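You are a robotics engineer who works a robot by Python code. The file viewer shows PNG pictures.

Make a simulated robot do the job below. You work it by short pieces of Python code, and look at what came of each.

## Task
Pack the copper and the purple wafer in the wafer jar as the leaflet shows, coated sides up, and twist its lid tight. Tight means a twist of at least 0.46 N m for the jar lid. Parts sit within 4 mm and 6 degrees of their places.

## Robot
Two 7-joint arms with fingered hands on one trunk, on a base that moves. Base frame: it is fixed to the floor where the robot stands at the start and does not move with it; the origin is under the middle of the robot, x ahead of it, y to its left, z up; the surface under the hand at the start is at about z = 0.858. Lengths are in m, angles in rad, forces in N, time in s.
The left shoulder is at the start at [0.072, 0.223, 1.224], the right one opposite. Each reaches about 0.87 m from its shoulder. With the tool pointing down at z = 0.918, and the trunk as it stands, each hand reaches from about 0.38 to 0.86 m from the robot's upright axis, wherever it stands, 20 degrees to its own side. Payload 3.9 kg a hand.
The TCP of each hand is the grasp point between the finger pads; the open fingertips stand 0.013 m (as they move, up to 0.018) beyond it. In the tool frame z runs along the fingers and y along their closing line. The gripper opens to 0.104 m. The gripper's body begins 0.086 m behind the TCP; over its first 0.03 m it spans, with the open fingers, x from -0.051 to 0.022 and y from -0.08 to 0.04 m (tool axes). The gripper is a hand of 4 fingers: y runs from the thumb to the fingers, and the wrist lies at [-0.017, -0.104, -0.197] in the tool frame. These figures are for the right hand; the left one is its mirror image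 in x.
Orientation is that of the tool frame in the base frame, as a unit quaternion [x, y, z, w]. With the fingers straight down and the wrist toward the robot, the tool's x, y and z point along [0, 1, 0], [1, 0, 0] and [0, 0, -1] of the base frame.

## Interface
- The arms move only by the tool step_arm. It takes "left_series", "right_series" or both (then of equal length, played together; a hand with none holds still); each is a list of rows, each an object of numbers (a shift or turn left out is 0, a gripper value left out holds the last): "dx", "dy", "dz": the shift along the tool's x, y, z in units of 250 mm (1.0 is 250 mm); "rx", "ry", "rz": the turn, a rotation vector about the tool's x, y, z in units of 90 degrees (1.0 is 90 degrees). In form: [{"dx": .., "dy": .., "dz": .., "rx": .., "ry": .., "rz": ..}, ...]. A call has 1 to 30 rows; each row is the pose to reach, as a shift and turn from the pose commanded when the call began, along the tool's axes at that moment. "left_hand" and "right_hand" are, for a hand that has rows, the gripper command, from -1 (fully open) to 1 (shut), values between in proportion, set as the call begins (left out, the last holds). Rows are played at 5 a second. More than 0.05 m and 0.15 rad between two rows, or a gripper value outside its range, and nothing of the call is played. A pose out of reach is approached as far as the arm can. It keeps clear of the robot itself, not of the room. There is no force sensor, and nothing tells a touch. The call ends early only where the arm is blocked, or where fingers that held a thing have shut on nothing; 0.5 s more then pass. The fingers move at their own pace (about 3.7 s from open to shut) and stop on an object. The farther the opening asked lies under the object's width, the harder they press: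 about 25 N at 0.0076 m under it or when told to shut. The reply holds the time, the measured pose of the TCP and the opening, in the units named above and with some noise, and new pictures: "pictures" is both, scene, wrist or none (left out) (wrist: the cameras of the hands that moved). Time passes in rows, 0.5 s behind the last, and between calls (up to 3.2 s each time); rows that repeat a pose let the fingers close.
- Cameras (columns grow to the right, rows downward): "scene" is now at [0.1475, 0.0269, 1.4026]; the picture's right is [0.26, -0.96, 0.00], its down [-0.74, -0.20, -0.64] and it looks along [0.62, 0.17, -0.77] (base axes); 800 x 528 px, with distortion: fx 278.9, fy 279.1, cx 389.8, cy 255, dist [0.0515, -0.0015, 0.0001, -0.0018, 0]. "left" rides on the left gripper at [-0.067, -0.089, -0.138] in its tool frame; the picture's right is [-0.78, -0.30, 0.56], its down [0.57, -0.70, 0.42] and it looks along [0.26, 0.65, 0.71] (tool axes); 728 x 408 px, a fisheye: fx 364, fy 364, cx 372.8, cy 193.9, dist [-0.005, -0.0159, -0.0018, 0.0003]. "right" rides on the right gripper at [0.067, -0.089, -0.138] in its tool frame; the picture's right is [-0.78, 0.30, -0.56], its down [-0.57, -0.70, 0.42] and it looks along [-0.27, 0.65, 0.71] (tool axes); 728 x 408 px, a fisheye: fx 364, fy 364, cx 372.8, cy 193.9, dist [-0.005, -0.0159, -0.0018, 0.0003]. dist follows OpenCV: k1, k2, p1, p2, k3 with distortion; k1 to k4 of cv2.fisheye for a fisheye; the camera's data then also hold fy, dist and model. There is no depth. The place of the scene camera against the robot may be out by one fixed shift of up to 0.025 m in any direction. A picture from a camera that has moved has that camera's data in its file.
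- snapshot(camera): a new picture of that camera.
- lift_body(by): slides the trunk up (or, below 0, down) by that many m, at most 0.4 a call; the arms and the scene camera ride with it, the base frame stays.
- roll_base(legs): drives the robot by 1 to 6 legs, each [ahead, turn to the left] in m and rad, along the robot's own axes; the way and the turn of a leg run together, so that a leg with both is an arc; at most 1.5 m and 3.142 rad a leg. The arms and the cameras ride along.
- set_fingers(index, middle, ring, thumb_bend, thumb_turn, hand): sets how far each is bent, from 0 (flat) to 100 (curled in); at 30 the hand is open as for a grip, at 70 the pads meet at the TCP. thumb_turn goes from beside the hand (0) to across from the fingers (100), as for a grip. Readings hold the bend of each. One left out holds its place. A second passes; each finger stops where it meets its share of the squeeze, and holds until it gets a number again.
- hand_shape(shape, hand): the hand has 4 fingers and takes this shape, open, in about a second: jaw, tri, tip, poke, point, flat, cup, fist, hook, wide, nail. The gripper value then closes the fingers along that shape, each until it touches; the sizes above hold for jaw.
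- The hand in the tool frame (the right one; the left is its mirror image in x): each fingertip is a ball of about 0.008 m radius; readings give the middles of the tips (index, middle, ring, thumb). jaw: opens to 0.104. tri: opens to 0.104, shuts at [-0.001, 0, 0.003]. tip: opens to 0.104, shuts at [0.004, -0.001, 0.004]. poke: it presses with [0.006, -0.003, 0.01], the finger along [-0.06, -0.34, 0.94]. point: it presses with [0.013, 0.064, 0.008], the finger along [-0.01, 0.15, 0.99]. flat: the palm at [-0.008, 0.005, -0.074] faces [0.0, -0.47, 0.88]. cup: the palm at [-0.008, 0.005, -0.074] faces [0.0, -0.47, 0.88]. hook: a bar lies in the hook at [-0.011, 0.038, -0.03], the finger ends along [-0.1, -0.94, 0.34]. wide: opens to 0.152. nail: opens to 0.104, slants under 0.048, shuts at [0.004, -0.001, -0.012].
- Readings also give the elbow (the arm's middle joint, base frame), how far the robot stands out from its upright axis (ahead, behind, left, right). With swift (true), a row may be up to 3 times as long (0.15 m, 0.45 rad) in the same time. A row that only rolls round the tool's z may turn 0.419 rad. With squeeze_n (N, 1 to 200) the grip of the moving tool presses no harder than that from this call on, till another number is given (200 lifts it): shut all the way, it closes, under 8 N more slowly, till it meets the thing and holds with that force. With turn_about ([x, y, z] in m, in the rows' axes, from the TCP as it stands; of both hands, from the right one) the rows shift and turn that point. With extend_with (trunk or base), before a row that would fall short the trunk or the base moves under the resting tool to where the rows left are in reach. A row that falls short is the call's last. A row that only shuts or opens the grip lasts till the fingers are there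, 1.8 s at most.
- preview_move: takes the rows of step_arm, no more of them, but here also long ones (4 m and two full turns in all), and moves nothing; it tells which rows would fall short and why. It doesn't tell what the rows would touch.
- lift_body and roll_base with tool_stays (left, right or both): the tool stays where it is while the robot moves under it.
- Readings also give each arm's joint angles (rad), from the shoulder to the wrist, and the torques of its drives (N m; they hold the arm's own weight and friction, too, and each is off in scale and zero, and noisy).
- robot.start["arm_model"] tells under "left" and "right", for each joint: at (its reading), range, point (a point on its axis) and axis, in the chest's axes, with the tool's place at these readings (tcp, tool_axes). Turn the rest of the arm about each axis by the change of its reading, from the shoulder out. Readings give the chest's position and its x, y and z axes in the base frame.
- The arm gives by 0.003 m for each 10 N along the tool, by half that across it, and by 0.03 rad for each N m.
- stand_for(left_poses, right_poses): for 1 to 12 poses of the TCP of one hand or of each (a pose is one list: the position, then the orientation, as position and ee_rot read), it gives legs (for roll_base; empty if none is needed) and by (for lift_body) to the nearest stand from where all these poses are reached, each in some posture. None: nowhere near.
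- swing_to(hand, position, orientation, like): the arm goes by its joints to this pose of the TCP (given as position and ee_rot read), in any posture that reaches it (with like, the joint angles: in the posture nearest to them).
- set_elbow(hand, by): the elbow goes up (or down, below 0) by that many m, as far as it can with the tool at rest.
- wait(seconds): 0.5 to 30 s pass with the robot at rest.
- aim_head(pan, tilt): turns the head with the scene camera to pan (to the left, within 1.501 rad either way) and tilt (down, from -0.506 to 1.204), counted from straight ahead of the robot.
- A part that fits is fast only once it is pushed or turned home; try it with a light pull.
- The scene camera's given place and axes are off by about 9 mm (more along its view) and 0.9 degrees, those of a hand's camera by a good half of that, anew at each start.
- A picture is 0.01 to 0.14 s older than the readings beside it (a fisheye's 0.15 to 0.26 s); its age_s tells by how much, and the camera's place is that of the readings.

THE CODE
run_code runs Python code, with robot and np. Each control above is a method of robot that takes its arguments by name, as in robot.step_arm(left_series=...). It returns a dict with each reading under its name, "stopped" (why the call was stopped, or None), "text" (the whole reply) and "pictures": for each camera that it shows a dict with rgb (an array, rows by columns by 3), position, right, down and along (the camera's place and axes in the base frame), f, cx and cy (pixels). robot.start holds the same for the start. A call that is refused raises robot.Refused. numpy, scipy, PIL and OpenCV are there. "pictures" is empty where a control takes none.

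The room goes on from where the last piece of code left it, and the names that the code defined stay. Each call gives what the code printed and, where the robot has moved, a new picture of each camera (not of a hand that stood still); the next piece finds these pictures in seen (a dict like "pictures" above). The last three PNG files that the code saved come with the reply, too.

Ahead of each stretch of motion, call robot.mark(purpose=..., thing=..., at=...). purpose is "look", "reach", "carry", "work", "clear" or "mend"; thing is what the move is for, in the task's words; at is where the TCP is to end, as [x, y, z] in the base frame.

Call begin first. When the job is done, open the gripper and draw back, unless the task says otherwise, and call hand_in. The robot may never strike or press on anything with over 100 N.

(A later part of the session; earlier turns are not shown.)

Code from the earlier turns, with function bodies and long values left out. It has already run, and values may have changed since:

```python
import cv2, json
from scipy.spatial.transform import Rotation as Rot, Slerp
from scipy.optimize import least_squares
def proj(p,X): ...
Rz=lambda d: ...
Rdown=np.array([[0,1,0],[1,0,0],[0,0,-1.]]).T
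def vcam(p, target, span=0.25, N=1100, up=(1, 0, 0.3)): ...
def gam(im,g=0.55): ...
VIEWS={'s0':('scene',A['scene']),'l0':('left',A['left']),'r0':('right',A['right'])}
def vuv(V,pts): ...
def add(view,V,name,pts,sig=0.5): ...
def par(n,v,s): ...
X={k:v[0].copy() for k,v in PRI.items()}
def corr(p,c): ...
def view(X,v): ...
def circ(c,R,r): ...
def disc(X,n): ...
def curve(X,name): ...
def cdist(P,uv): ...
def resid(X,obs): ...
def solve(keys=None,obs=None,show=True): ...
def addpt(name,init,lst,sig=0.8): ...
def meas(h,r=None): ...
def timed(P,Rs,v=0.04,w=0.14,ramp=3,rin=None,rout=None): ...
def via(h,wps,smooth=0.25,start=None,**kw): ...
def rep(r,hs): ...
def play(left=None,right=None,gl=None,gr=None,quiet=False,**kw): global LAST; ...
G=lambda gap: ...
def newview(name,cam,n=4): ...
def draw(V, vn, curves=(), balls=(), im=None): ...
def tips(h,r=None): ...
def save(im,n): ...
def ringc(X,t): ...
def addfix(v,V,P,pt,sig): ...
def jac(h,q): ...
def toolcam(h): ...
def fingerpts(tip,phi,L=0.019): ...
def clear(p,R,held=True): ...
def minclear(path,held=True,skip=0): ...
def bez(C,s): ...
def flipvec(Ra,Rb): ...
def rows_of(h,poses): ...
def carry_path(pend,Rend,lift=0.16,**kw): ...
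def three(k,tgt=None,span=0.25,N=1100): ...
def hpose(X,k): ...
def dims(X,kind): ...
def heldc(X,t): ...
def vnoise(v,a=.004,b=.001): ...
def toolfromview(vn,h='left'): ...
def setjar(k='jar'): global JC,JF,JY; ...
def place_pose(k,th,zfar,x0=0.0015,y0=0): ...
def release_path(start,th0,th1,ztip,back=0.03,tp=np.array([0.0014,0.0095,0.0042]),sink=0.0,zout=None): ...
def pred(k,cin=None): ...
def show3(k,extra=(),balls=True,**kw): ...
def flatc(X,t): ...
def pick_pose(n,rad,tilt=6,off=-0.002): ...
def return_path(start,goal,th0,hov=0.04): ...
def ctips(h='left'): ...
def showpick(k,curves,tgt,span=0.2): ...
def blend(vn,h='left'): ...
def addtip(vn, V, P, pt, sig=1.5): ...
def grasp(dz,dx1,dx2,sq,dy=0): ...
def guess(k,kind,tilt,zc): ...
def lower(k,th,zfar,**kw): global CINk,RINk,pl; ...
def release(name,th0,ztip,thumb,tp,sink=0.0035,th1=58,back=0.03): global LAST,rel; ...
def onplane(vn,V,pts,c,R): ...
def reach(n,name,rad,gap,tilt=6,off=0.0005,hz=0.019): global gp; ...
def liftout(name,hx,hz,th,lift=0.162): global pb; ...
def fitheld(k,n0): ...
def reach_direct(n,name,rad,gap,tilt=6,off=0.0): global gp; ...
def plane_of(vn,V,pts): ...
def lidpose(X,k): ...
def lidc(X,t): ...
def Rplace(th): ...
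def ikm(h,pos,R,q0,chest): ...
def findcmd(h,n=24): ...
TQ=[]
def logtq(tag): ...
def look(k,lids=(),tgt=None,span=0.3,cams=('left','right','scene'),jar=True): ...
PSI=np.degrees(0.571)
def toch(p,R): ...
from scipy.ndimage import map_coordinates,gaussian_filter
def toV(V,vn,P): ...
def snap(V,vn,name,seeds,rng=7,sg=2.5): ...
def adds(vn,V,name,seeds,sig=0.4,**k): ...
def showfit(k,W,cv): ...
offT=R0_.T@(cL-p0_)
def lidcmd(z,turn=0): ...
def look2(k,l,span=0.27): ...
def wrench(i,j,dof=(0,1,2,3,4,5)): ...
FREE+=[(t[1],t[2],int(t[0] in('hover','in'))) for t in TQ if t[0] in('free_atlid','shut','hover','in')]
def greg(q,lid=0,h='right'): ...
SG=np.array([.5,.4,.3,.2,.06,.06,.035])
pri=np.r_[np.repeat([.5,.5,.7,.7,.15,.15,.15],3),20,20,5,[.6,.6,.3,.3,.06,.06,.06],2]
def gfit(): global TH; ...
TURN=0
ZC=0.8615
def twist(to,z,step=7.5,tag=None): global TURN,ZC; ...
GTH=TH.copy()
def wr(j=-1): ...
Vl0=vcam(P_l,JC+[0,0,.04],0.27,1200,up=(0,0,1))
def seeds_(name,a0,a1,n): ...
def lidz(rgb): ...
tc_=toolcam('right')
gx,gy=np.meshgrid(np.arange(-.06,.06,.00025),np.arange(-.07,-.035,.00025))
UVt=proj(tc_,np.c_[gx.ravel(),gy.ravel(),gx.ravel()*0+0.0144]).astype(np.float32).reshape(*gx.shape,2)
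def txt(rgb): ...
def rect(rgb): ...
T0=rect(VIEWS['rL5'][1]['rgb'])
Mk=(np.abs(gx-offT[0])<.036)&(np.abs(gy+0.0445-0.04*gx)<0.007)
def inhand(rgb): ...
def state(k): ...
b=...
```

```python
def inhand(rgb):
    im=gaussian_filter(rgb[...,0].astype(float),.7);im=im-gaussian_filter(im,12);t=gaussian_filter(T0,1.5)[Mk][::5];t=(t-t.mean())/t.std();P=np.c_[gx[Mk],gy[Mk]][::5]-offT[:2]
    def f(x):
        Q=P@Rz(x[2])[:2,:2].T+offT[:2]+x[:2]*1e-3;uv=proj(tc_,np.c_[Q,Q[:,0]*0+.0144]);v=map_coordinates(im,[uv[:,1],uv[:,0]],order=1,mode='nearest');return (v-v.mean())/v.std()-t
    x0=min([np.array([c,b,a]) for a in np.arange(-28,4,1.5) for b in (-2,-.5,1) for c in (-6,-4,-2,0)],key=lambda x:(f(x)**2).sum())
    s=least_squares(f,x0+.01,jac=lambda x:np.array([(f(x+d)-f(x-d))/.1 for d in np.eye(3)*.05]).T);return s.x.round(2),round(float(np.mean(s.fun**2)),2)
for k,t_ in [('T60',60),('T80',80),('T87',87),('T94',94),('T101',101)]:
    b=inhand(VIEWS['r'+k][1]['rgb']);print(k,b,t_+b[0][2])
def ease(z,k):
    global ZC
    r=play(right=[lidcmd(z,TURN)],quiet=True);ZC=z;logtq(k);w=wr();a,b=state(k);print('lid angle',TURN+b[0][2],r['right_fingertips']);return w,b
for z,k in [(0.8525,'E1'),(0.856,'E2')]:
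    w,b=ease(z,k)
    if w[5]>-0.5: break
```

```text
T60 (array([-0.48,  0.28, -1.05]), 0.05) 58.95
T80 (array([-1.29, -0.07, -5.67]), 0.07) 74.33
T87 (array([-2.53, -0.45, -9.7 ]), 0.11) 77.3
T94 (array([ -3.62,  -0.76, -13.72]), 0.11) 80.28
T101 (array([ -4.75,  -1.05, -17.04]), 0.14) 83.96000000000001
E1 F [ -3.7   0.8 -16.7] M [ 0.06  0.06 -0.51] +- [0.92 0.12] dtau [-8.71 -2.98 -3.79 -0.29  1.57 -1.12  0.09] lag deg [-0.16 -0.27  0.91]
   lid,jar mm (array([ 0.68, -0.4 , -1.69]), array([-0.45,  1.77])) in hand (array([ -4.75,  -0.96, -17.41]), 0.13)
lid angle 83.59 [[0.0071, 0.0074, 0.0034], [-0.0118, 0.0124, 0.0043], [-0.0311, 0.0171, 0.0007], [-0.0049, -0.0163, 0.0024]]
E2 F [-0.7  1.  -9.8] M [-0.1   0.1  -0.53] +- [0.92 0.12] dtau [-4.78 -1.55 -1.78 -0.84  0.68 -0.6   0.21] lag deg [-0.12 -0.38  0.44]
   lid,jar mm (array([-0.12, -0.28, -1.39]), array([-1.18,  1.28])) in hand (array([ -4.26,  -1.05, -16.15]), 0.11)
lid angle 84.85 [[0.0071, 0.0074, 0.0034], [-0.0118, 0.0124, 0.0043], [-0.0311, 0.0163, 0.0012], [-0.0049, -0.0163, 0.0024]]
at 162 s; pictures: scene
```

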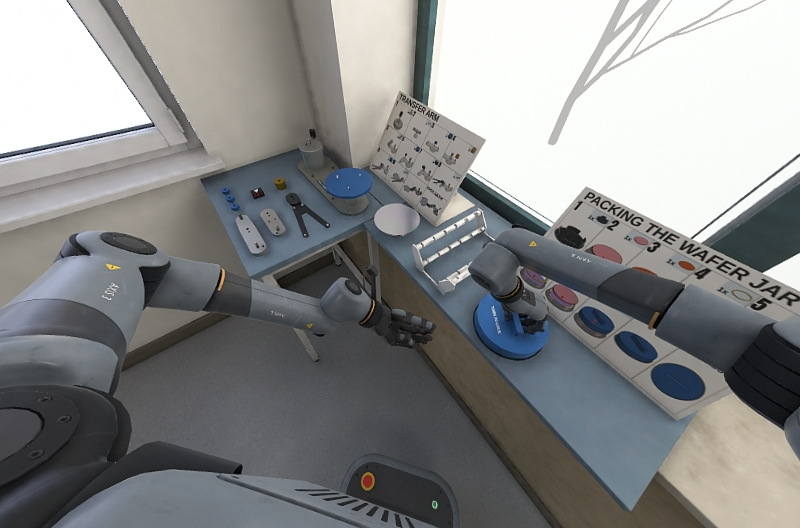

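```python
robot.mark(purpose='work',thing='jar lid',at=[float(x) for x in lidcmd(0.862,115)[0]])
r=play(right=[lidcmd(0.851,101),lidcmd(0.847,102.5),lidcmd(0.846,106),lidcmd(0.846,109)],quiet=True);TURN=109;ZC=0.846;logtq('turn109');w=wr();a,b=state('T109');print('lid angle',TURN+b[0][2],r['right_fingertips'],r['right_joint angles'])
if w[5]>-1.1 and b[0][2]>-24:
    w=twist(116,0.846,step=3.5);a,b=state('T116');print('lid angle',TURN+b[0][2])
X['lid3'][3]=np.radians(43-TURN-b[0][2])
W=look2('L13','3')
```

```text
turn109 F [ -4.1   3.  -28.8] M [ 0.12  0.12 -0.79] +- [0.91 0.11] dtau [-13.98  -4.93  -5.29  -0.69   2.01  -2.54   0.15] lag deg [-0.   -0.27  0.96]
   lid,jar mm (array([ 0.4 , -0.49, -1.67]), array([-1.34,  1.61])) in hand (array([ -6.17,  -1.46, -21.15]), 0.12)
lid angle 87.85 [[0.007, 0.006, 0.0034], [-0.0118, 0.0124, 0.0043], [-0.0311, 0.0177, 0.0013], [-0.0058, -0.0173, 0.0026]] [0.998, 0.639, -1.271, 1.269, -2.3, 1.801, -0.62]
  tips [[0.007, 0.006, 0.0034], [-0.0118, 0.0124, 0.0043], [-0.0311, 0.0195, 0.0017], [-0.0075, -0.017, 0.0014]] q [0.995, 0.606, -1.243, 1.201, -2.271, 1.84, -0.553] perr [ 2.4 -1.  14.4]
turn116 F [ -4.4   3.3 -27.1] M [-0.05  0.09 -0.8 ] +- [0.9  0.11] dtau [-13.46  -5.65  -4.42  -0.76   1.85  -2.38   0.1 ] lag deg [-0.21 -0.23  0.92]
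   lid,jar mm (array([ 0.25, -0.46, -1.61]), array([-1.38,  1.36])) in hand (array([ -6.54,  -1.4 , -22.22]), 0.09)
lid angle 93.78
at 164 s; pictures: scene, right, a.png, b.png, c.png
```

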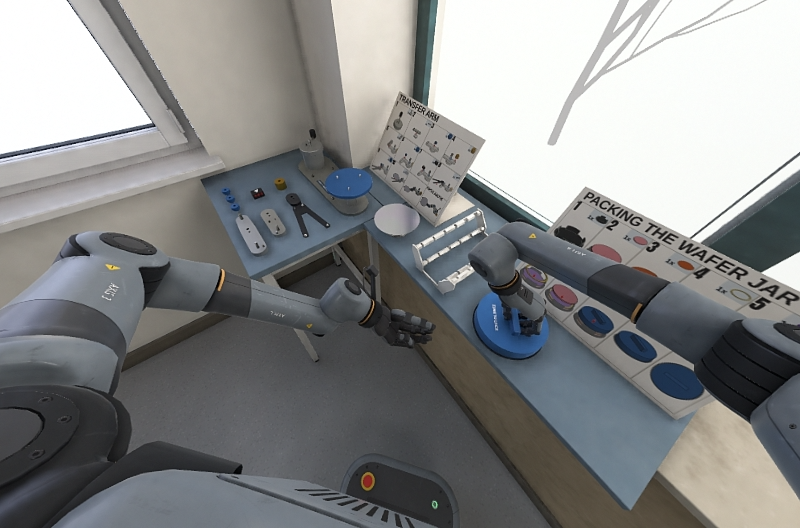

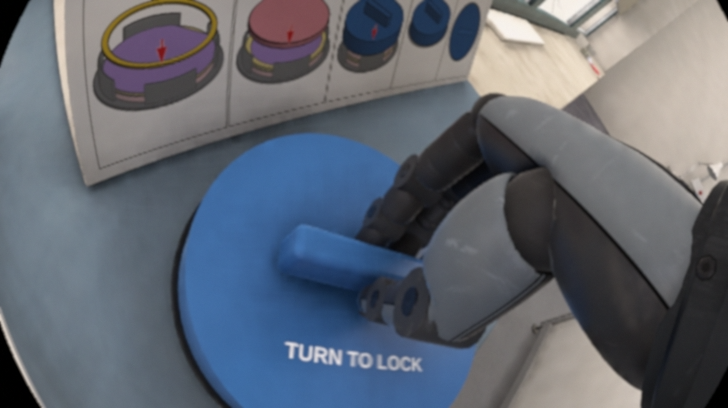

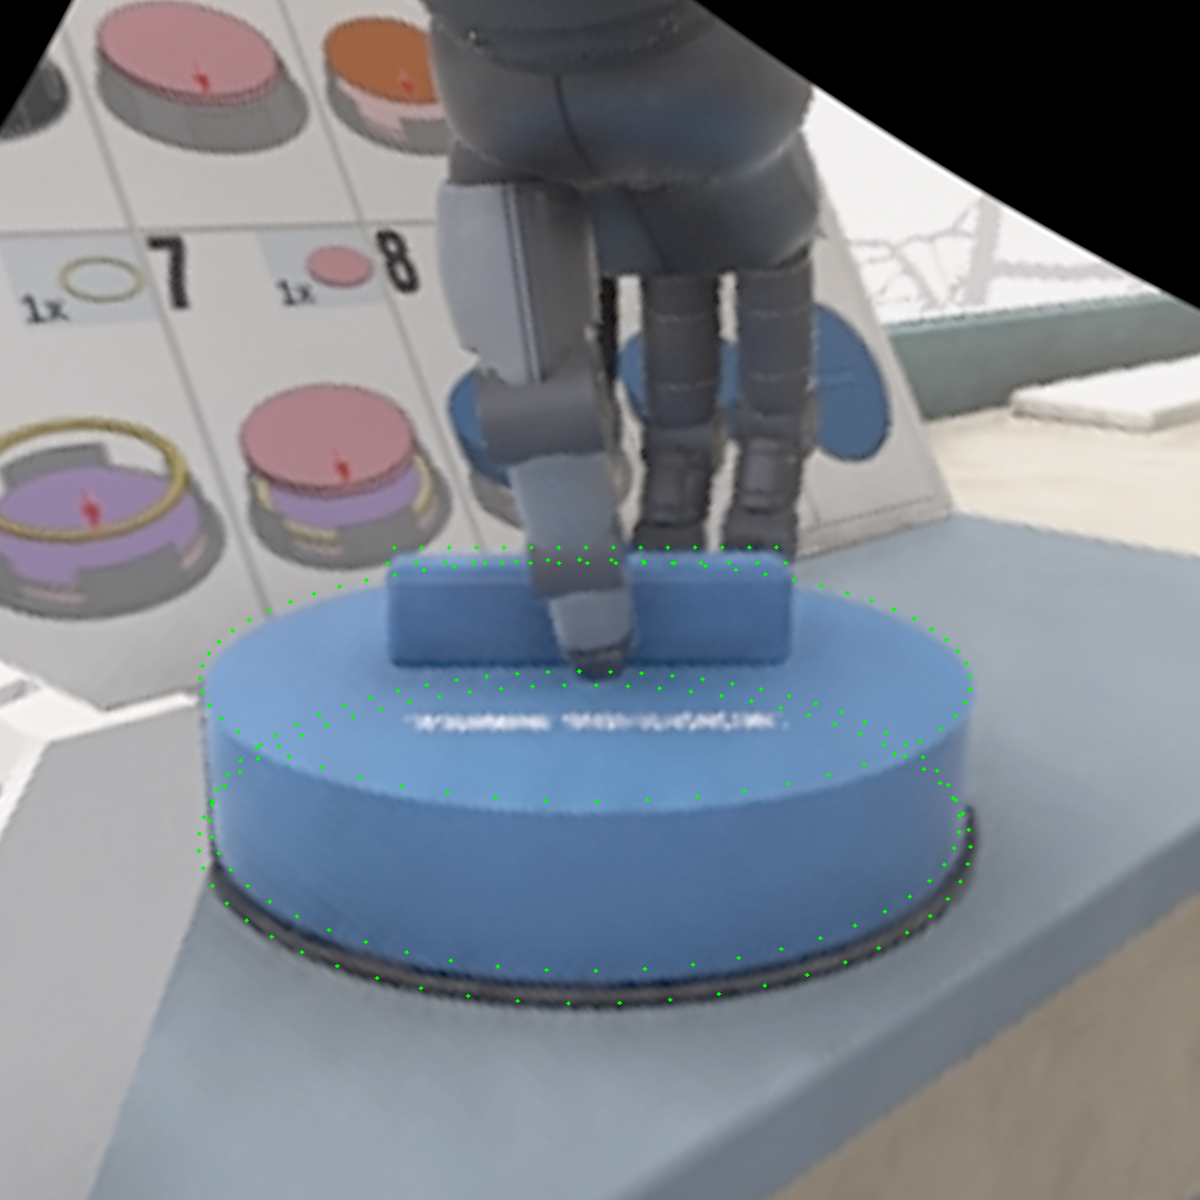

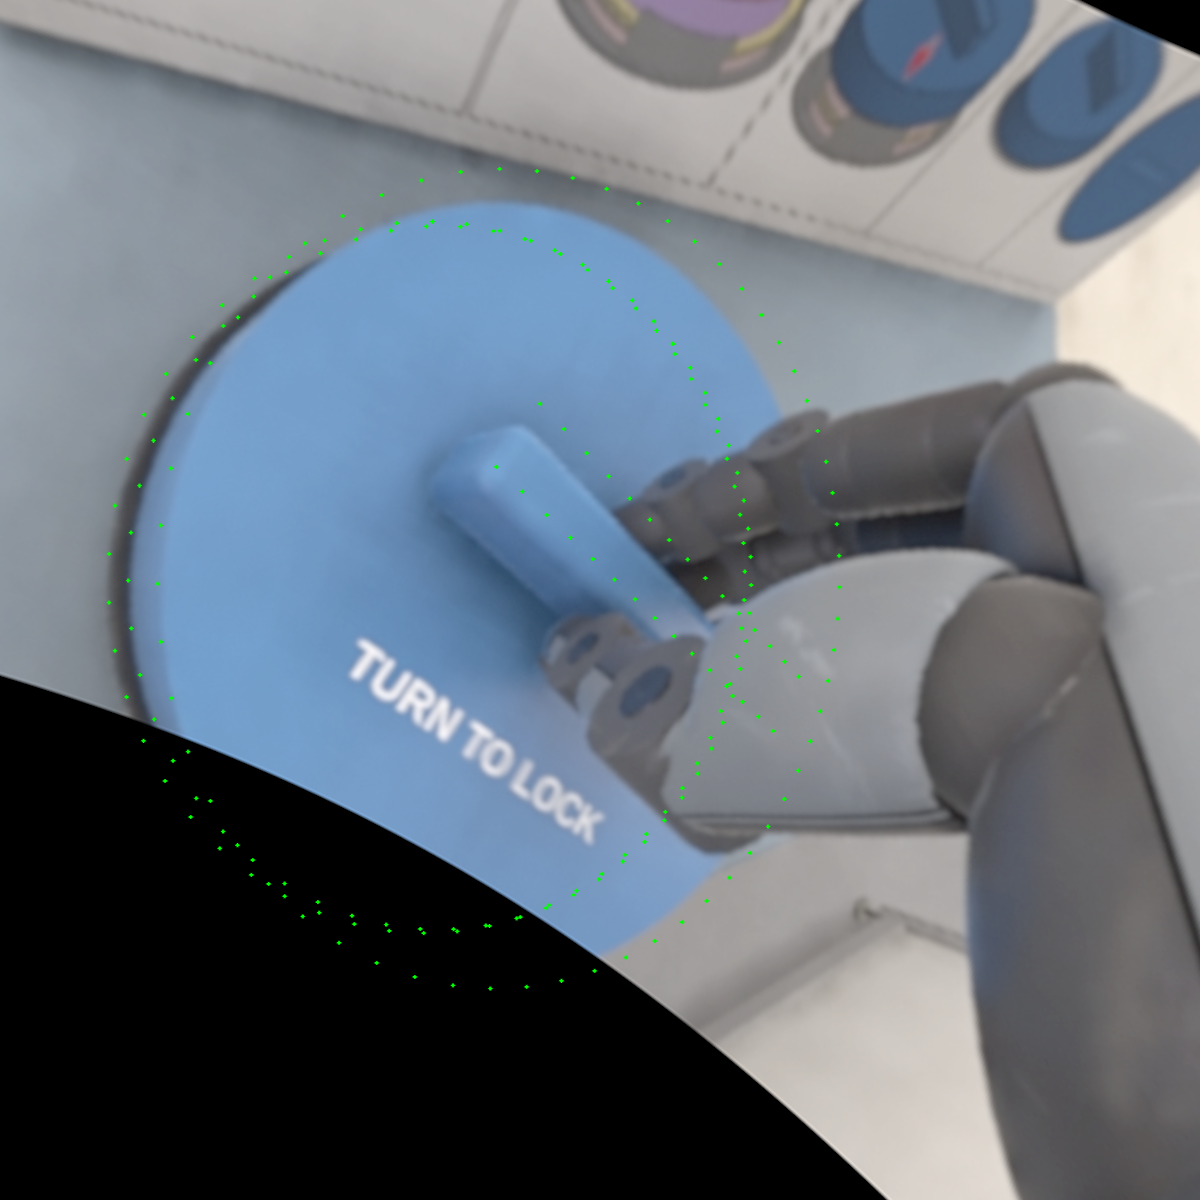

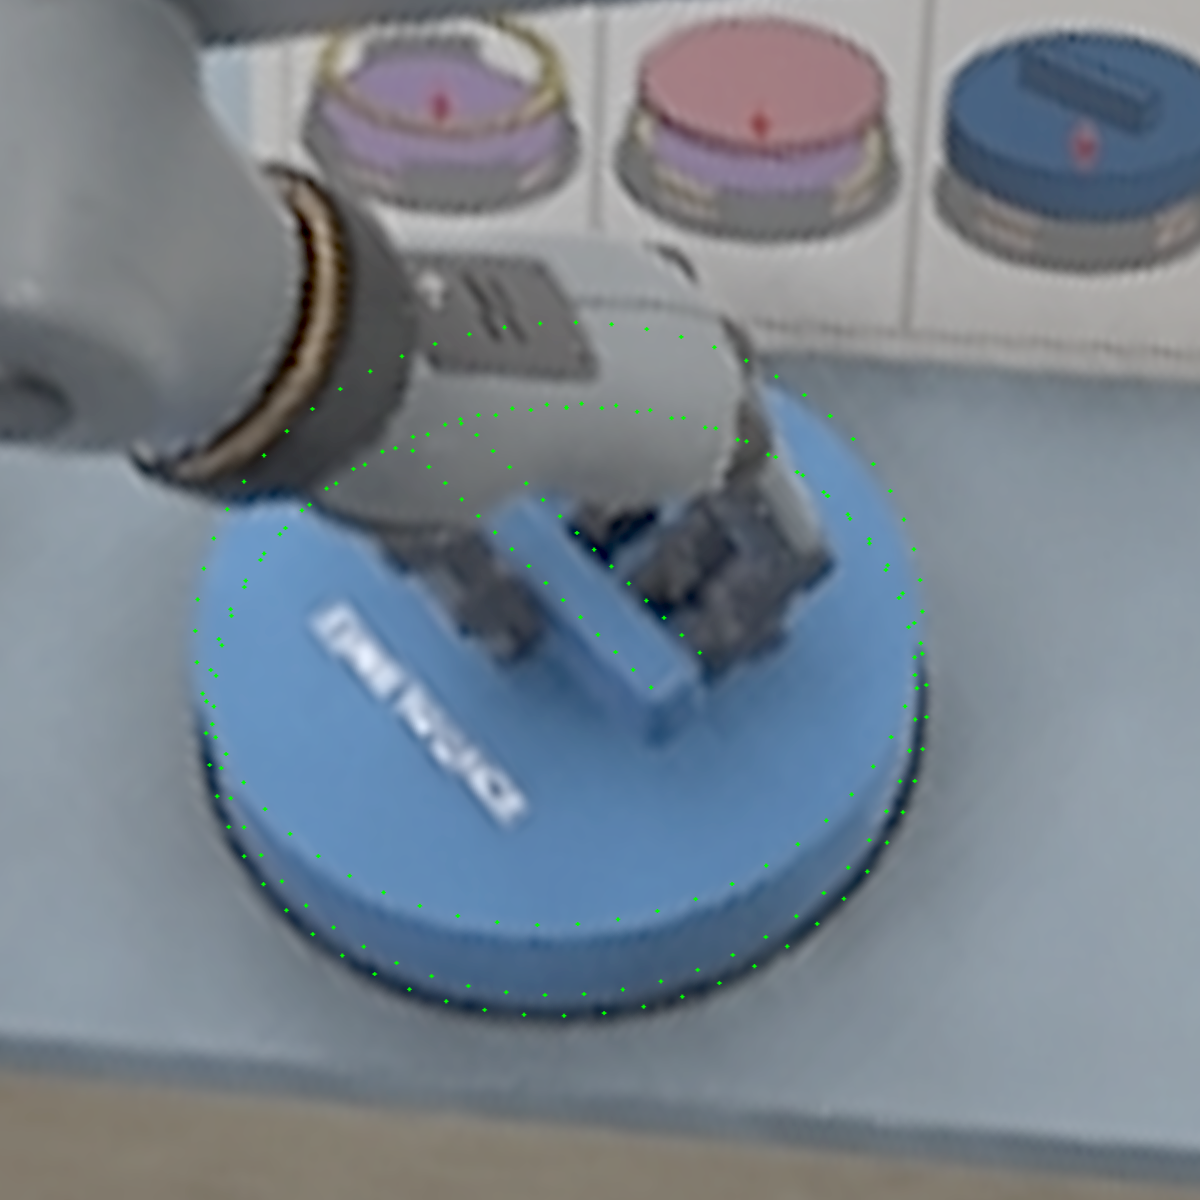

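```python
Mg=np.vstack([greg(q,l)/SG[:,None] for q,t,l in FREE]+[np.diag(1/pri)]);Cg=np.linalg.inv(Mg.T@Mg)
def Jw(q):
    J=jac('right',q);return np.r_[Rz(PSI)@J[:3],Rz(PSI)@J[3:]]
tag,q,t,cm,ms=TQ[-1];J=Jw(q);d=t-greg(q)@GTH;print(J.T.round(3))
for pr in [np.array([6,6,40,.25,.25,2.]),np.array([20,20,100,1,1,5.])]:
    sg=SG*1.3;M=np.r_[J.T/sg[:,None],np.diag(1/pr)];c_=(np.linalg.pinv(M)[:,:7]/sg)[5]
    print('weights',c_.round(3),'parts',(c_*d).round(2),'sum',c_@d,'scale7%',np.linalg.norm(c_*d*.07),'grav',np.sqrt(c_@greg(q)@Cg@greg(q).T@c_))
# joint fit: gravity, scales, joint compliance, wrench per sample
DS=[t for t in TQ if t[0] not in('free_atlid','shut','hover','in')]
JJ=[Jw(t[1]) for t in DS];YY=[greg(t[1]) for t in DS];YF=[greg(q,l) for q,t,l in FREE]
EE=[np.r_[t[4][0]-t[3][0],Rot.from_matrix(t[4][1]@t[3][1].T).as_rotvec()] for t in DS]
ng=len(pri);pw=np.array([10,10,60,.4,.4,3.])
def run(mode):
    def f(x):
        g=x[:ng]*pri;s=1+.07*x[ng:ng+7];k=np.exp(x[ng+7:ng+14]*1.5);e0=x[ng+14:ng+20]*np.r_[[.001]*3,[.003]*3];Wr=x[ng+20:].reshape(-1,6)*pw;o=[x]
        for (q,t,l),Y in zip(FREE,YF): o.append((np.array(t)-s*(Y@g))/SG)
        for t,J,Y,e,w in zip(DS,JJ,YY,EE,Wr):
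            o.append((t[2]-s*(Y@g+J.T@w))/(SG*1.2))
            if mode=='joint': o.append((e-e0+J@((J.T@w)/(k*np.array([800,800,500,500,100,100,60]))))/np.r_[[.001]*3,[.0025]*3])
            if mode=='cart': o.append((e-e0+w*np.array([3e-4*k[0],3e-4*k[0],5e-4*k[1],.03*k[2],.03*k[2],.03*k[2]]))/np.r_[[.001]*3,[.0025]*3])
        return np.concatenate(o)
    s=least_squares(f,np.r_[GTH/pri,np.zeros(20+6*len(DS))]);sd=np.sqrt(np.diag(np.linalg.inv(s.jac.T@s.jac)))
    print(mode,'chi2',round(2*s.cost,1),'dof',len(s.fun)-len(s.x),'scales',(1+.07*s.x[ng:ng+7]).round(2),'k',np.exp(s.x[ng+7:ng+14]*1.5).round(2))
    Wr=s.x[ng+20:].reshape(-1,6)*pw;Sd=sd[ng+20:].reshape(-1,6)*pw
    for t,w,e in zip(DS,Wr,Sd): print('  ',t[0],w[:3].round(1),w[3:].round(2),'+-',e[5].round(2))
for m_ in ['none','joint','cart']: run(m_)
```

```text
[[ 0.287  0.345  0.437  0.516 -0.804  0.295]
 [ 0.438 -0.427  0.091 -0.324 -0.503 -0.801]
 [ 0.081  0.264  0.222  0.911  0.061 -0.407]
 [-0.262  0.209  0.067  0.388  0.198  0.9  ]
 [-0.227  0.044 -0.015  0.203  0.934 -0.293]
 [-0.051 -0.2    0.084 -0.938  0.099 -0.333]
 [ 0.037 -0.001  0.011  0.218 -0.579 -0.786]]
weights [-0.011  0.014 -0.046  0.221 -0.413  0.023 -0.866] parts [ 0.15 -0.08  0.2  -0.17 -0.77 -0.05 -0.08] sum -0.7973209491500881 scale7% 0.05826846997663749 grav 0.04064959670314279
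weights [-0.046  0.169 -0.079  0.495 -0.413 -0.12  -0.648] parts [ 0.62 -0.95  0.35 -0.38 -0.77  0.29 -0.06] sum -0.9047264761841401 scale7% 0.10458431731838136 grav 0.0937663681817244
none chi2 73.3 dof 140 scales [1.11 0.97 1.   1.   1.05 1.02 1.  ] k [1. 1. 1. 1. 1. 1. 1.]
   seat [ 0.3 -1.1  4.1] [0.06 0.2  0.16] +- 0.14
   press [-1.5  0.2 -2.9] [-0.12 -0.28 -0.19] +- 0.13
   turn30 [ 0.1 -1.2 -5.6] [ 0.06 -0.06 -0.06] +- 0.15
   turn45 [ 0.5  1.7 -9.3] [-0.25  0.03 -0.2 ] +- 0.16
   turn60 [  0.3   1.3 -10.1] [-0.2   0.2  -0.15] +- 0.16
   turn80 [ -0.2   0.8 -14.3] [-0.26  0.09 -0.53] +- 0.16
   turn87 [ -1.1   1.5 -18.8] [-0.16  0.21 -0.52] +- 0.16
   turn94 [ -4.4   1.3 -21.3] [-0.12  0.24 -0.68] +- 0.16
   turn101 [ -5.2   2.6 -23.7] [-0.13  0.1  -0.72] +- 0.16
   E1 [ -3.9   0.1 -16.1] [ 0.2  -0.05 -0.39] +- 0.15
   E2 [-0.7  0.8 -9.8] [-0.09  0.04 -0.49] +- 0.15
   turn109 [ -4.2   2.4 -27.9] [ 0.24  0.01 -0.67] +- 0.15
   turn116 [ -4.4   3.4 -26.6] [-0.12  0.   -0.73] +- 0.15
joint chi2 215.5 dof 218 scales [1.11 0.98 0.99 0.99 1.06 1.02 1.  ] k [ 0.93  2.    1.64  0.6  15.6   1.68  0.1 ]
   seat [-0.1 -1.5  4.3] [0.11 0.13 0.14] +- 0.12
   press [-1.6  0.1 -2.7] [-0.08 -0.3  -0.2 ] +- 0.12
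   turn30 [-0.4 -1.1 -5.1] [ 0.07 -0.15 -0.09] +- 0.14
   turn45 [ 0.4  1.8 -9.2] [-0.24 -0.01 -0.22] +- 0.15
   turn60 [  0.3   1.4 -10.4] [-0.17  0.17 -0.23] +- 0.15
   turn80 [ -0.2   0.9 -14.2] [-0.28  0.1  -0.46] +- 0.15
   turn87 [ -1.1   1.6 -18.9] [-0.17  0.2  -0.54] +- 0.15
   turn94 [ -4.3   1.5 -21.3] [-0.12  0.23 -0.74] +- 0.15
   turn101 [ -5.    2.7 -23.9] [-0.13  0.09 -0.8 ] +- 0.15
   E1 [ -3.8   0.1 -16.3] [ 0.19 -0.06 -0.41] +- 0.15
   E2 [-0.7  0.5 -9.9] [-0.1   0.09 -0.34] +- 0.14
   turn109 [ -4.    2.3 -28.3] [ 0.21  0.04 -0.68] +- 0.15
   turn116 [ -4.4   3.5 -26.7] [-0.14 -0.02 -0.76] +- 0.14
cart chi2 114.3 dof 218 scales [1.1  0.98 0.99 0.99 1.04 1.04 1.  ] k [1.22 1.05 0.82 1.   1.   1.   1.  ]
   seat [-0.6 -1.   4. ] [ 0.1  -0.12 -0.01] +- 0.07
   press [-1.  -0.5 -3.3] [ 0.05 -0.11 -0.05] +- 0.07
   turn30 [ 0.4 -0.1 -6. ] [-0.15 -0.02 -0.15] +- 0.07
   turn45 [ 1.   1.7 -9.4] [-0.25  0.15 -0.19] +- 0.07
   turn60 [  0.4   1.4 -11. ] [-0.22  0.18 -0.17] +- 0.07
   turn80 [ -0.1   0.2 -14.4] [-0.13  0.12 -0.46] +- 0.07
   turn87 [ -1.3   1.  -18.9] [-0.09  0.19 -0.48] +- 0.08
   turn94 [ -4.7   0.3 -21.1] [ 0.07  0.22 -0.56] +- 0.08
   turn101 [ -5.3   1.5 -23.4] [ 0.1   0.14 -0.67] +- 0.08
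   E1 [ -3.5   0.8 -16.5] [ 0.03  0.06 -0.54] +- 0.08
   E2 [-0.7  0.1 -9.5] [ 0.06  0.09 -0.44] +- 0.07
   turn109 [ -4.1   3.2 -28.3] [ 0.02  0.04 -0.76] +- 0.08
   turn116 [ -4.6   2.5 -26.1] [ 0.08  0.01 -0.7 ] +- 0.08
at 164 s; pictures: none, as the robot has not moved
```

```python
def lidh(rgb):
    V=dict(Vl0);V['rgb']=cv2.remap(rgb,Vl0['map'][...,0],Vl0['map'][...,1],cv2.INTER_CUBIC);x=np.array([0.1,0.1,-1.]);X0={k:X[k].copy() for k in('lidr','jar')}
    for rng in (9,5,4):
        X['lidr']=X0['lidr']+np.r_[x*1e-3,0,0,0];X['jar']=X0['jar']+np.r_[x[:2]*1e-3,0]
        se=[('lid:r:t',seeds_('lid:r:t',-45,60,40)),('lid:r:t',np.r_[seeds_('lid:r:t',85,125,10),seeds_('lid:r:t',-125,-95,8)]),('jar:b0',seeds_('jar:b0',-45,60,40))]
        X.update(X0);ob=[('lL5',nm,vuv(V,snap(V,'lL5',nm,s,rng=rng)),.4) for nm,s in se]
        def f(x):
            Y=dict(X);Y['lidr']=X0['lidr']+np.r_[x*1e-3,0,0,0];Y['jar']=X0['jar']+np.r_[x[:2]*1e-3,0];return np.concatenate(resid(Y,ob))
        x=least_squares(f,x,loss='soft_l1',jac=lambda x:np.array([(f(x+d)-f(x-d))/.04 for d in np.eye(3)*.02]).T).x
    return x,V['rgb']
ims=[]
for k,a in [('L7',0),('L8',0),('L9',29),('T45',45),('T60',59),('T80',74.3),('T87',77.3),('T94',80.3),('T101',84),('E1',83.6),('E2',84.9),('T109',87.9),('T116',93.8)]:
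    x,im=lidh(VIEWS['l'+k][1]['rgb']);print(k,a,x.round(2))
    if k in('L8','L9','T60','T80','T101','T116'): ims.append(gam(im[860:1030,180:1000],.5))
save(cv2.resize(np.vstack(ims),None,fx=1.4,fy=1.4,interpolation=cv2.INTER_CUBIC),'a')
```

```text
L7 0 [-0.22 -0.09  0.7 ]
L8 0 [-0.21  0.75  0.68]
L9 29 [ 0.4   0.46 -0.06]
T45 45 [ 0.52  0.99 -0.51]
T60 59 [ 0.45  1.83 -0.99]
T80 74.3 [ 0.71  1.62 -1.26]
T87 77.3 [ 1.2   1.39 -1.23]
T94 80.3 [ 0.39  2.09 -1.36]
T101 84 [ 0.25  2.42 -1.54]
E1 83.6 [-0.16  2.31 -1.51]
E2 84.9 [-2.23  1.04 -1.37]
T109 87.9 [-1.75  2.36 -1.69]
T116 93.8 [-1.64  1.41 -1.69]
at 164 s; pictures: a.png
```

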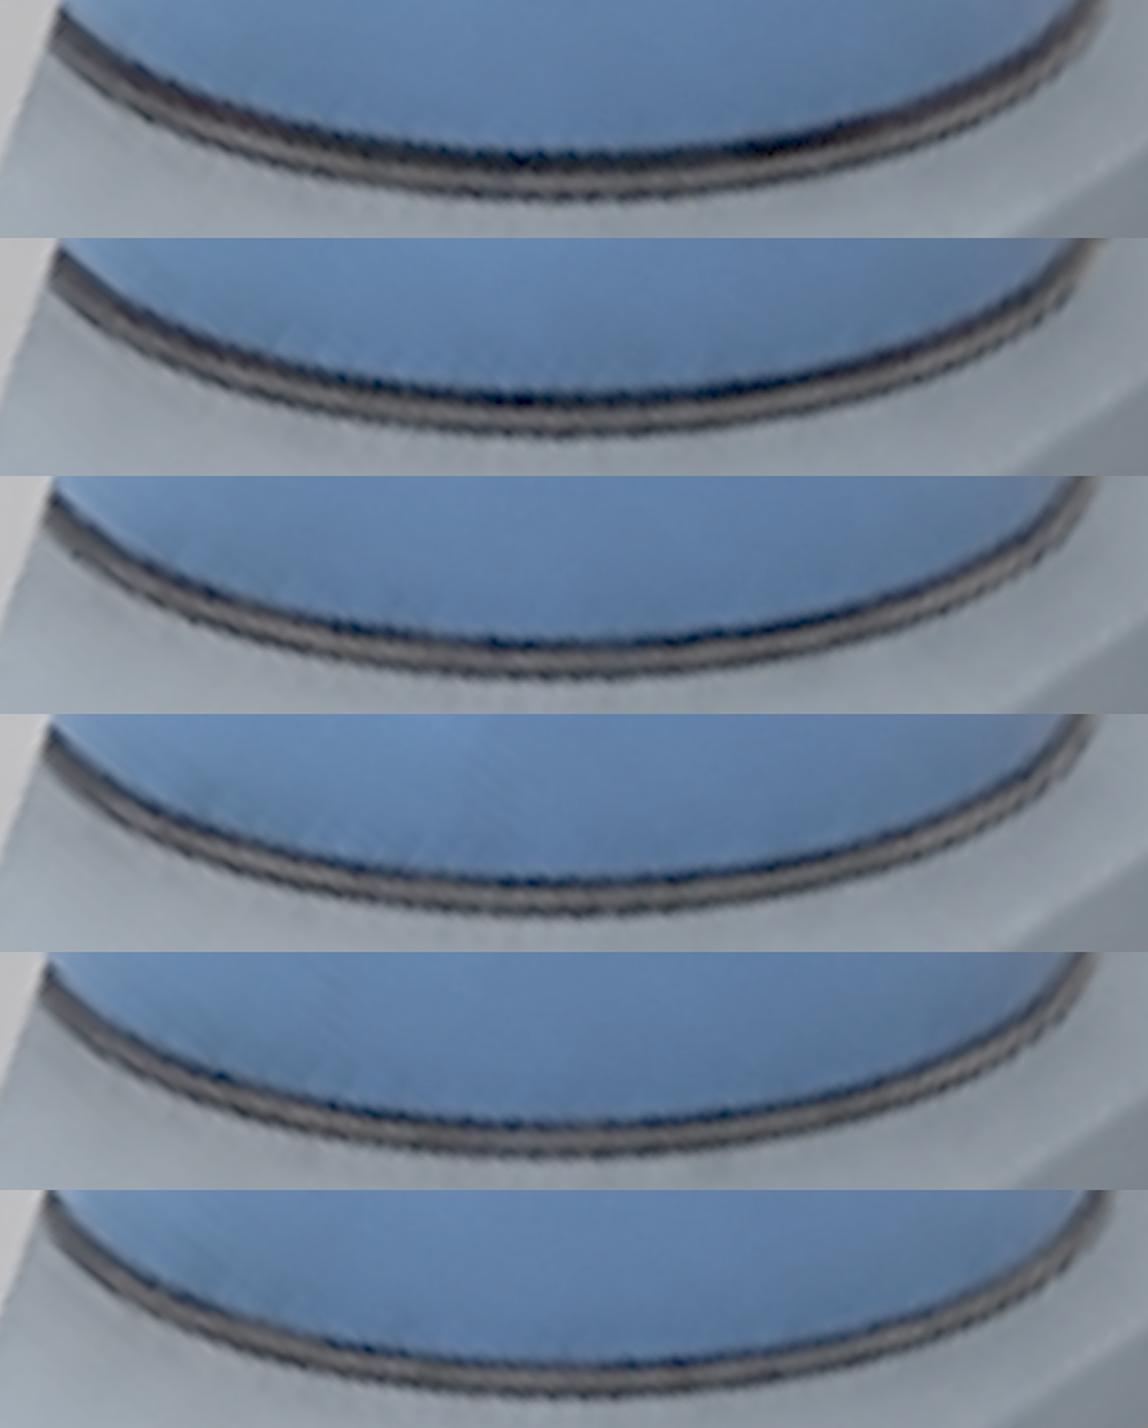

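```python
pv=robot.preview_move(right_series=rows_of('right',[lidcmd(0.846,116+3.5*(i+1)) for i in range(8)]));print(pv['text'])
def state(k):
    l=newview('l'+k,'left',6)['rgb'];r_=newview('r'+k,'right',2)['rgb'];a=lidh(l)[0].round(2);b=inhand(r_);print('   jar xy, lid z mm',a,'in hand',b,'lid angle',TURN+b[0][2]);return a,b
if 'every row is in reach' in pv['text']:
    for to in [123,130]:
        w=twist(to,0.846,step=3.5);a,b=state('T%d'%to)
        if w[5]<-1.05 or b[0][2]<-27 or w[5]>-0.5: break
    X['lid3'][3]=np.radians(43-TURN-b[0][2])
    W=look2('L14','3')
```

```text
every row is in reach
right fingertips at the last pose, as now bent (base frame): [[0.546, 0.122, 0.89], [0.527, 0.118, 0.889], [0.506, 0.115, 0.892], [0.536, 0.146, 0.89]]
  tips [[0.0076, 0.0052, 0.0032], [-0.0113, 0.0129, 0.0042], [-0.031, 0.0212, 0.0011], [-0.0087, -0.0173, 0.0009]] q [0.988, 0.578, -1.211, 1.133, -2.239, 1.866, -0.489] perr [ 1.1 -1.  14.6]
turn123 F [ -2.7   3.5 -26.8] M [ 0.08  0.14 -0.99] +- [0.9  0.11] dtau [-12.65  -4.4   -3.79  -1.33   1.43  -2.63   0.3 ] lag deg [0.   0.22 1.1 ]
   jar xy, lid z mm [-2.2   1.96 -2.24] in hand (array([ -8.26,  -1.85, -27.28]), 0.09) lid angle 95.72
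at 164 s; pictures: scene, right, a.png, b.png, c.png
```

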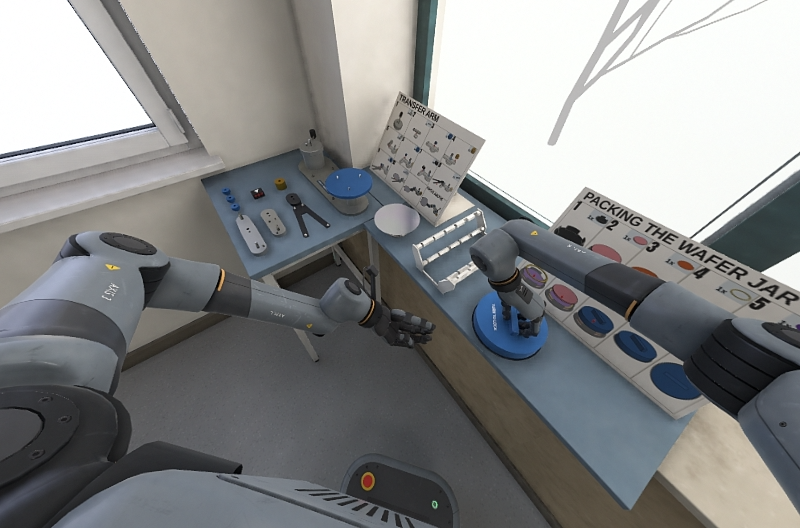

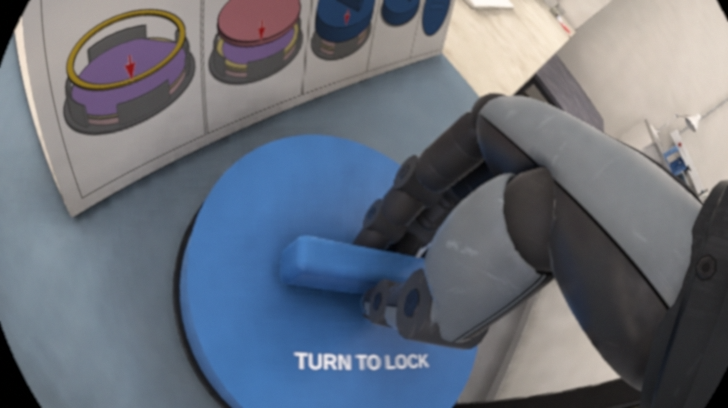

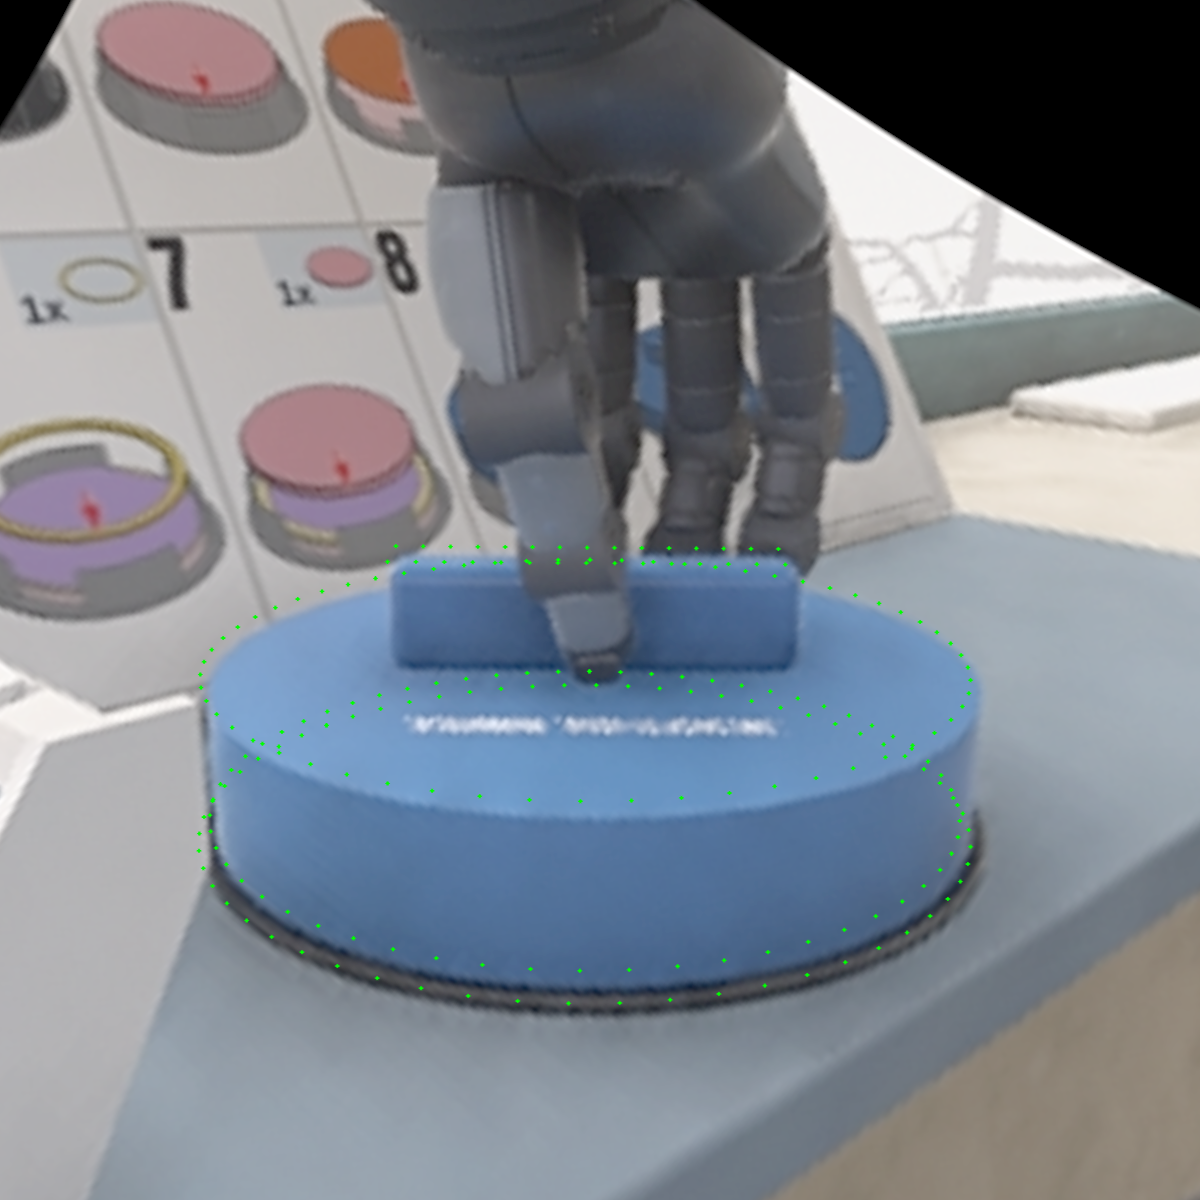

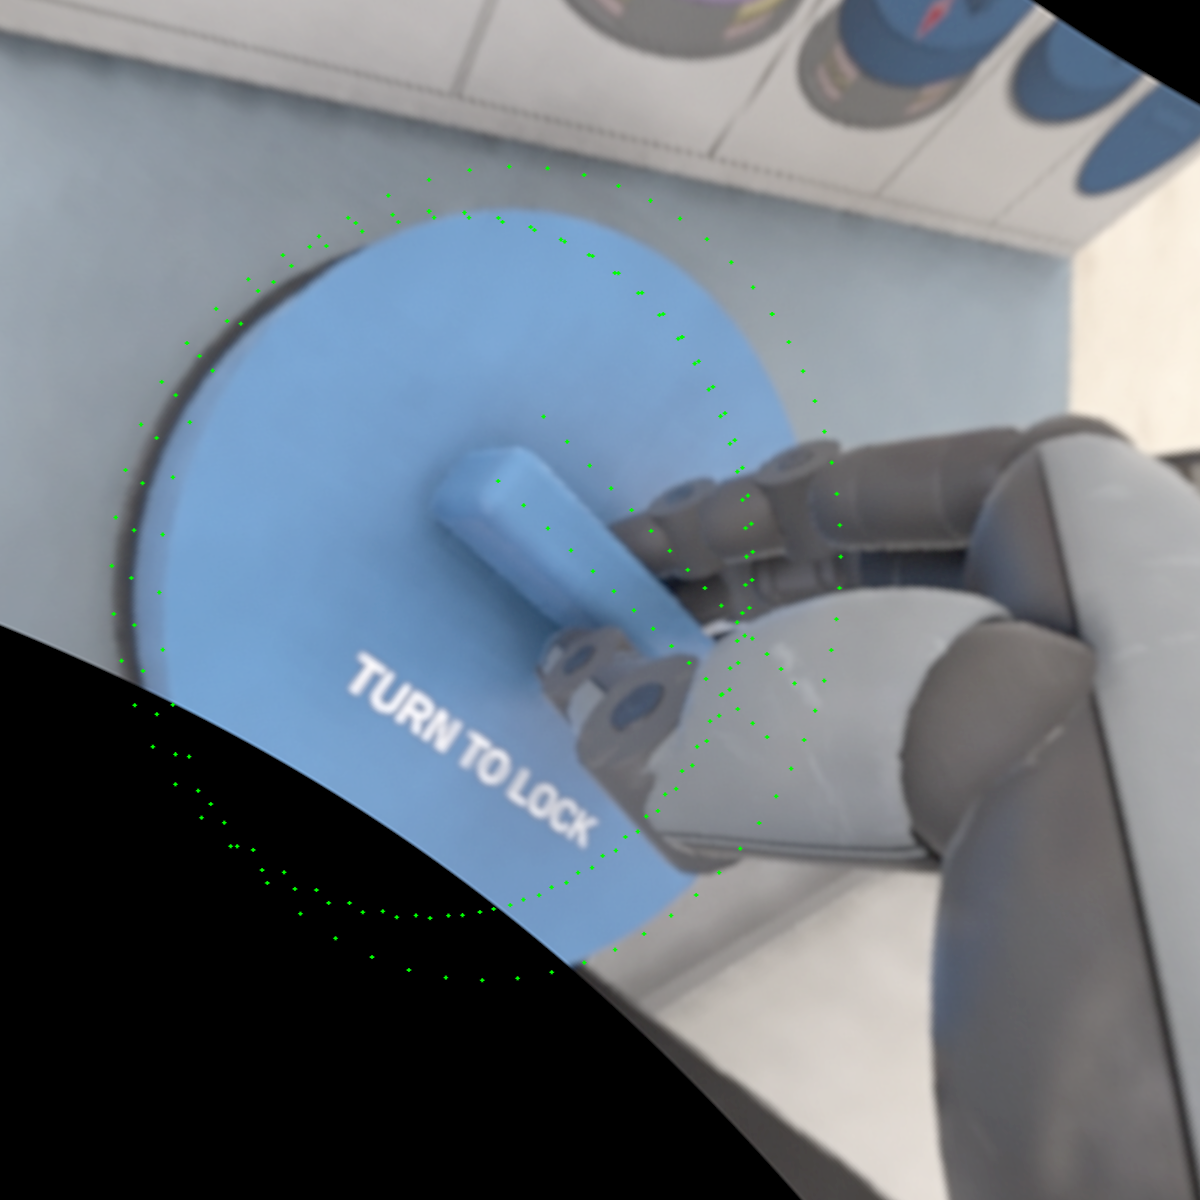

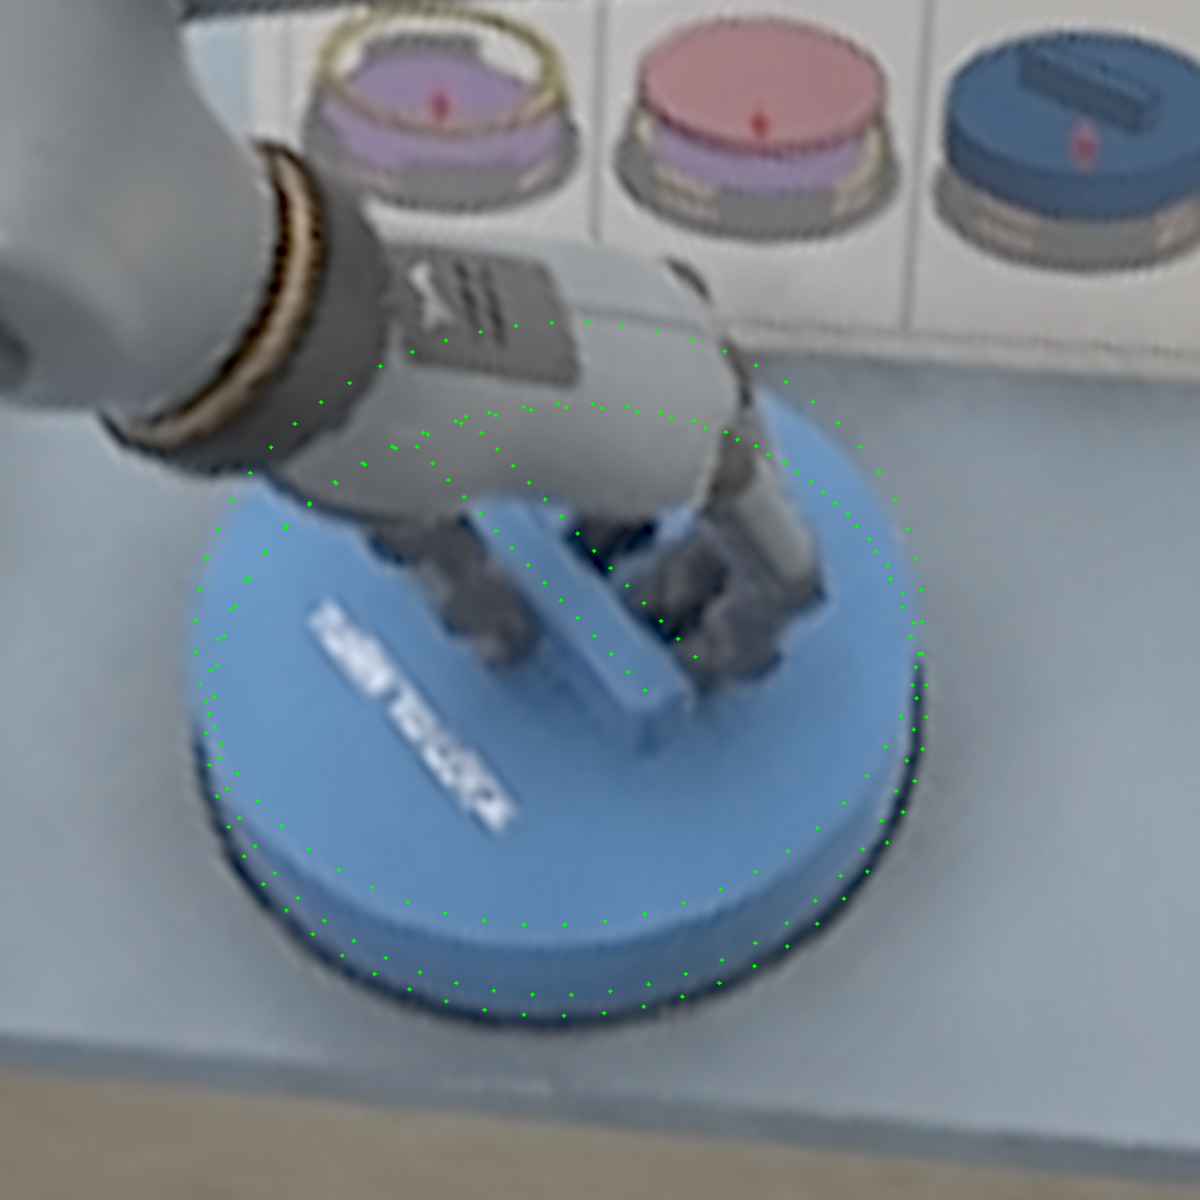

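```python
pend=np.array([0.40,-0.10,1.03]);Rend=Rz(-35)@Rdown
robot.mark(purpose='clear',thing='jar lid',at=[float(x) for x in pend])
r=play(right=[lidcmd(0.854,TURN)],quiet=True);logtq('ease');wr()
r=play(right=[lidcmd(z,TURN) for z in (0.8595,0.8605,0.8615,0.8625,0.864,0.867)],gr=G(0.055));logtq('open');wr()
W=look2('L15','3');print(lidh(VIEWS['lL15'][1]['rgb'])[0])
```

```text
ease F [ -0.    0.6 -11.9] M [-0.1   0.11 -0.56] +- [0.89 0.11] dtau [-5.97 -1.47 -1.66 -1.42  0.34 -0.89  0.23] lag deg [0.25 0.12 0.63]
t 167.3 stopped None chest [0.0006, 0.001, 1.343] base [0.0029, -0.0001, 0.569]
right [0.5402 0.127  0.9133] err mm [-1.1 -0.8 -0.6] rot err deg [ 0.02  0.1  -0.07] gap 0.0549 [49.0, 49.0, 49.0, 49.0, 100.0]
  tips [[0.0095, 0.0353, 0.0035], [-0.0104, 0.0353, 0.0042], [-0.0327, 0.0361, 0.0001], [0.0001, -0.0364, 0.0031]]
  q [1.04, 0.606, -1.288, 1.157, -2.145, 1.848, -0.438] tq [18.08, 3.48, 6.89, 1.06, 0.47, 0.61, 0.07] elbow [0.4537, -0.0862, 1.2385]
open F [ 0.3  1.1 -0.7] M [-0.12  0.19 -0.11] +- [0.9 0.1] dtau [-0.15 -0.85  0.34 -0.28  0.18 -0.1  -0.05] lag deg [ 0.02  0.1  -0.07]
[-1.7265 -0.3637 -2.7217]
at 167 s; pictures: scene, right, a.png, b.png, c.png
```

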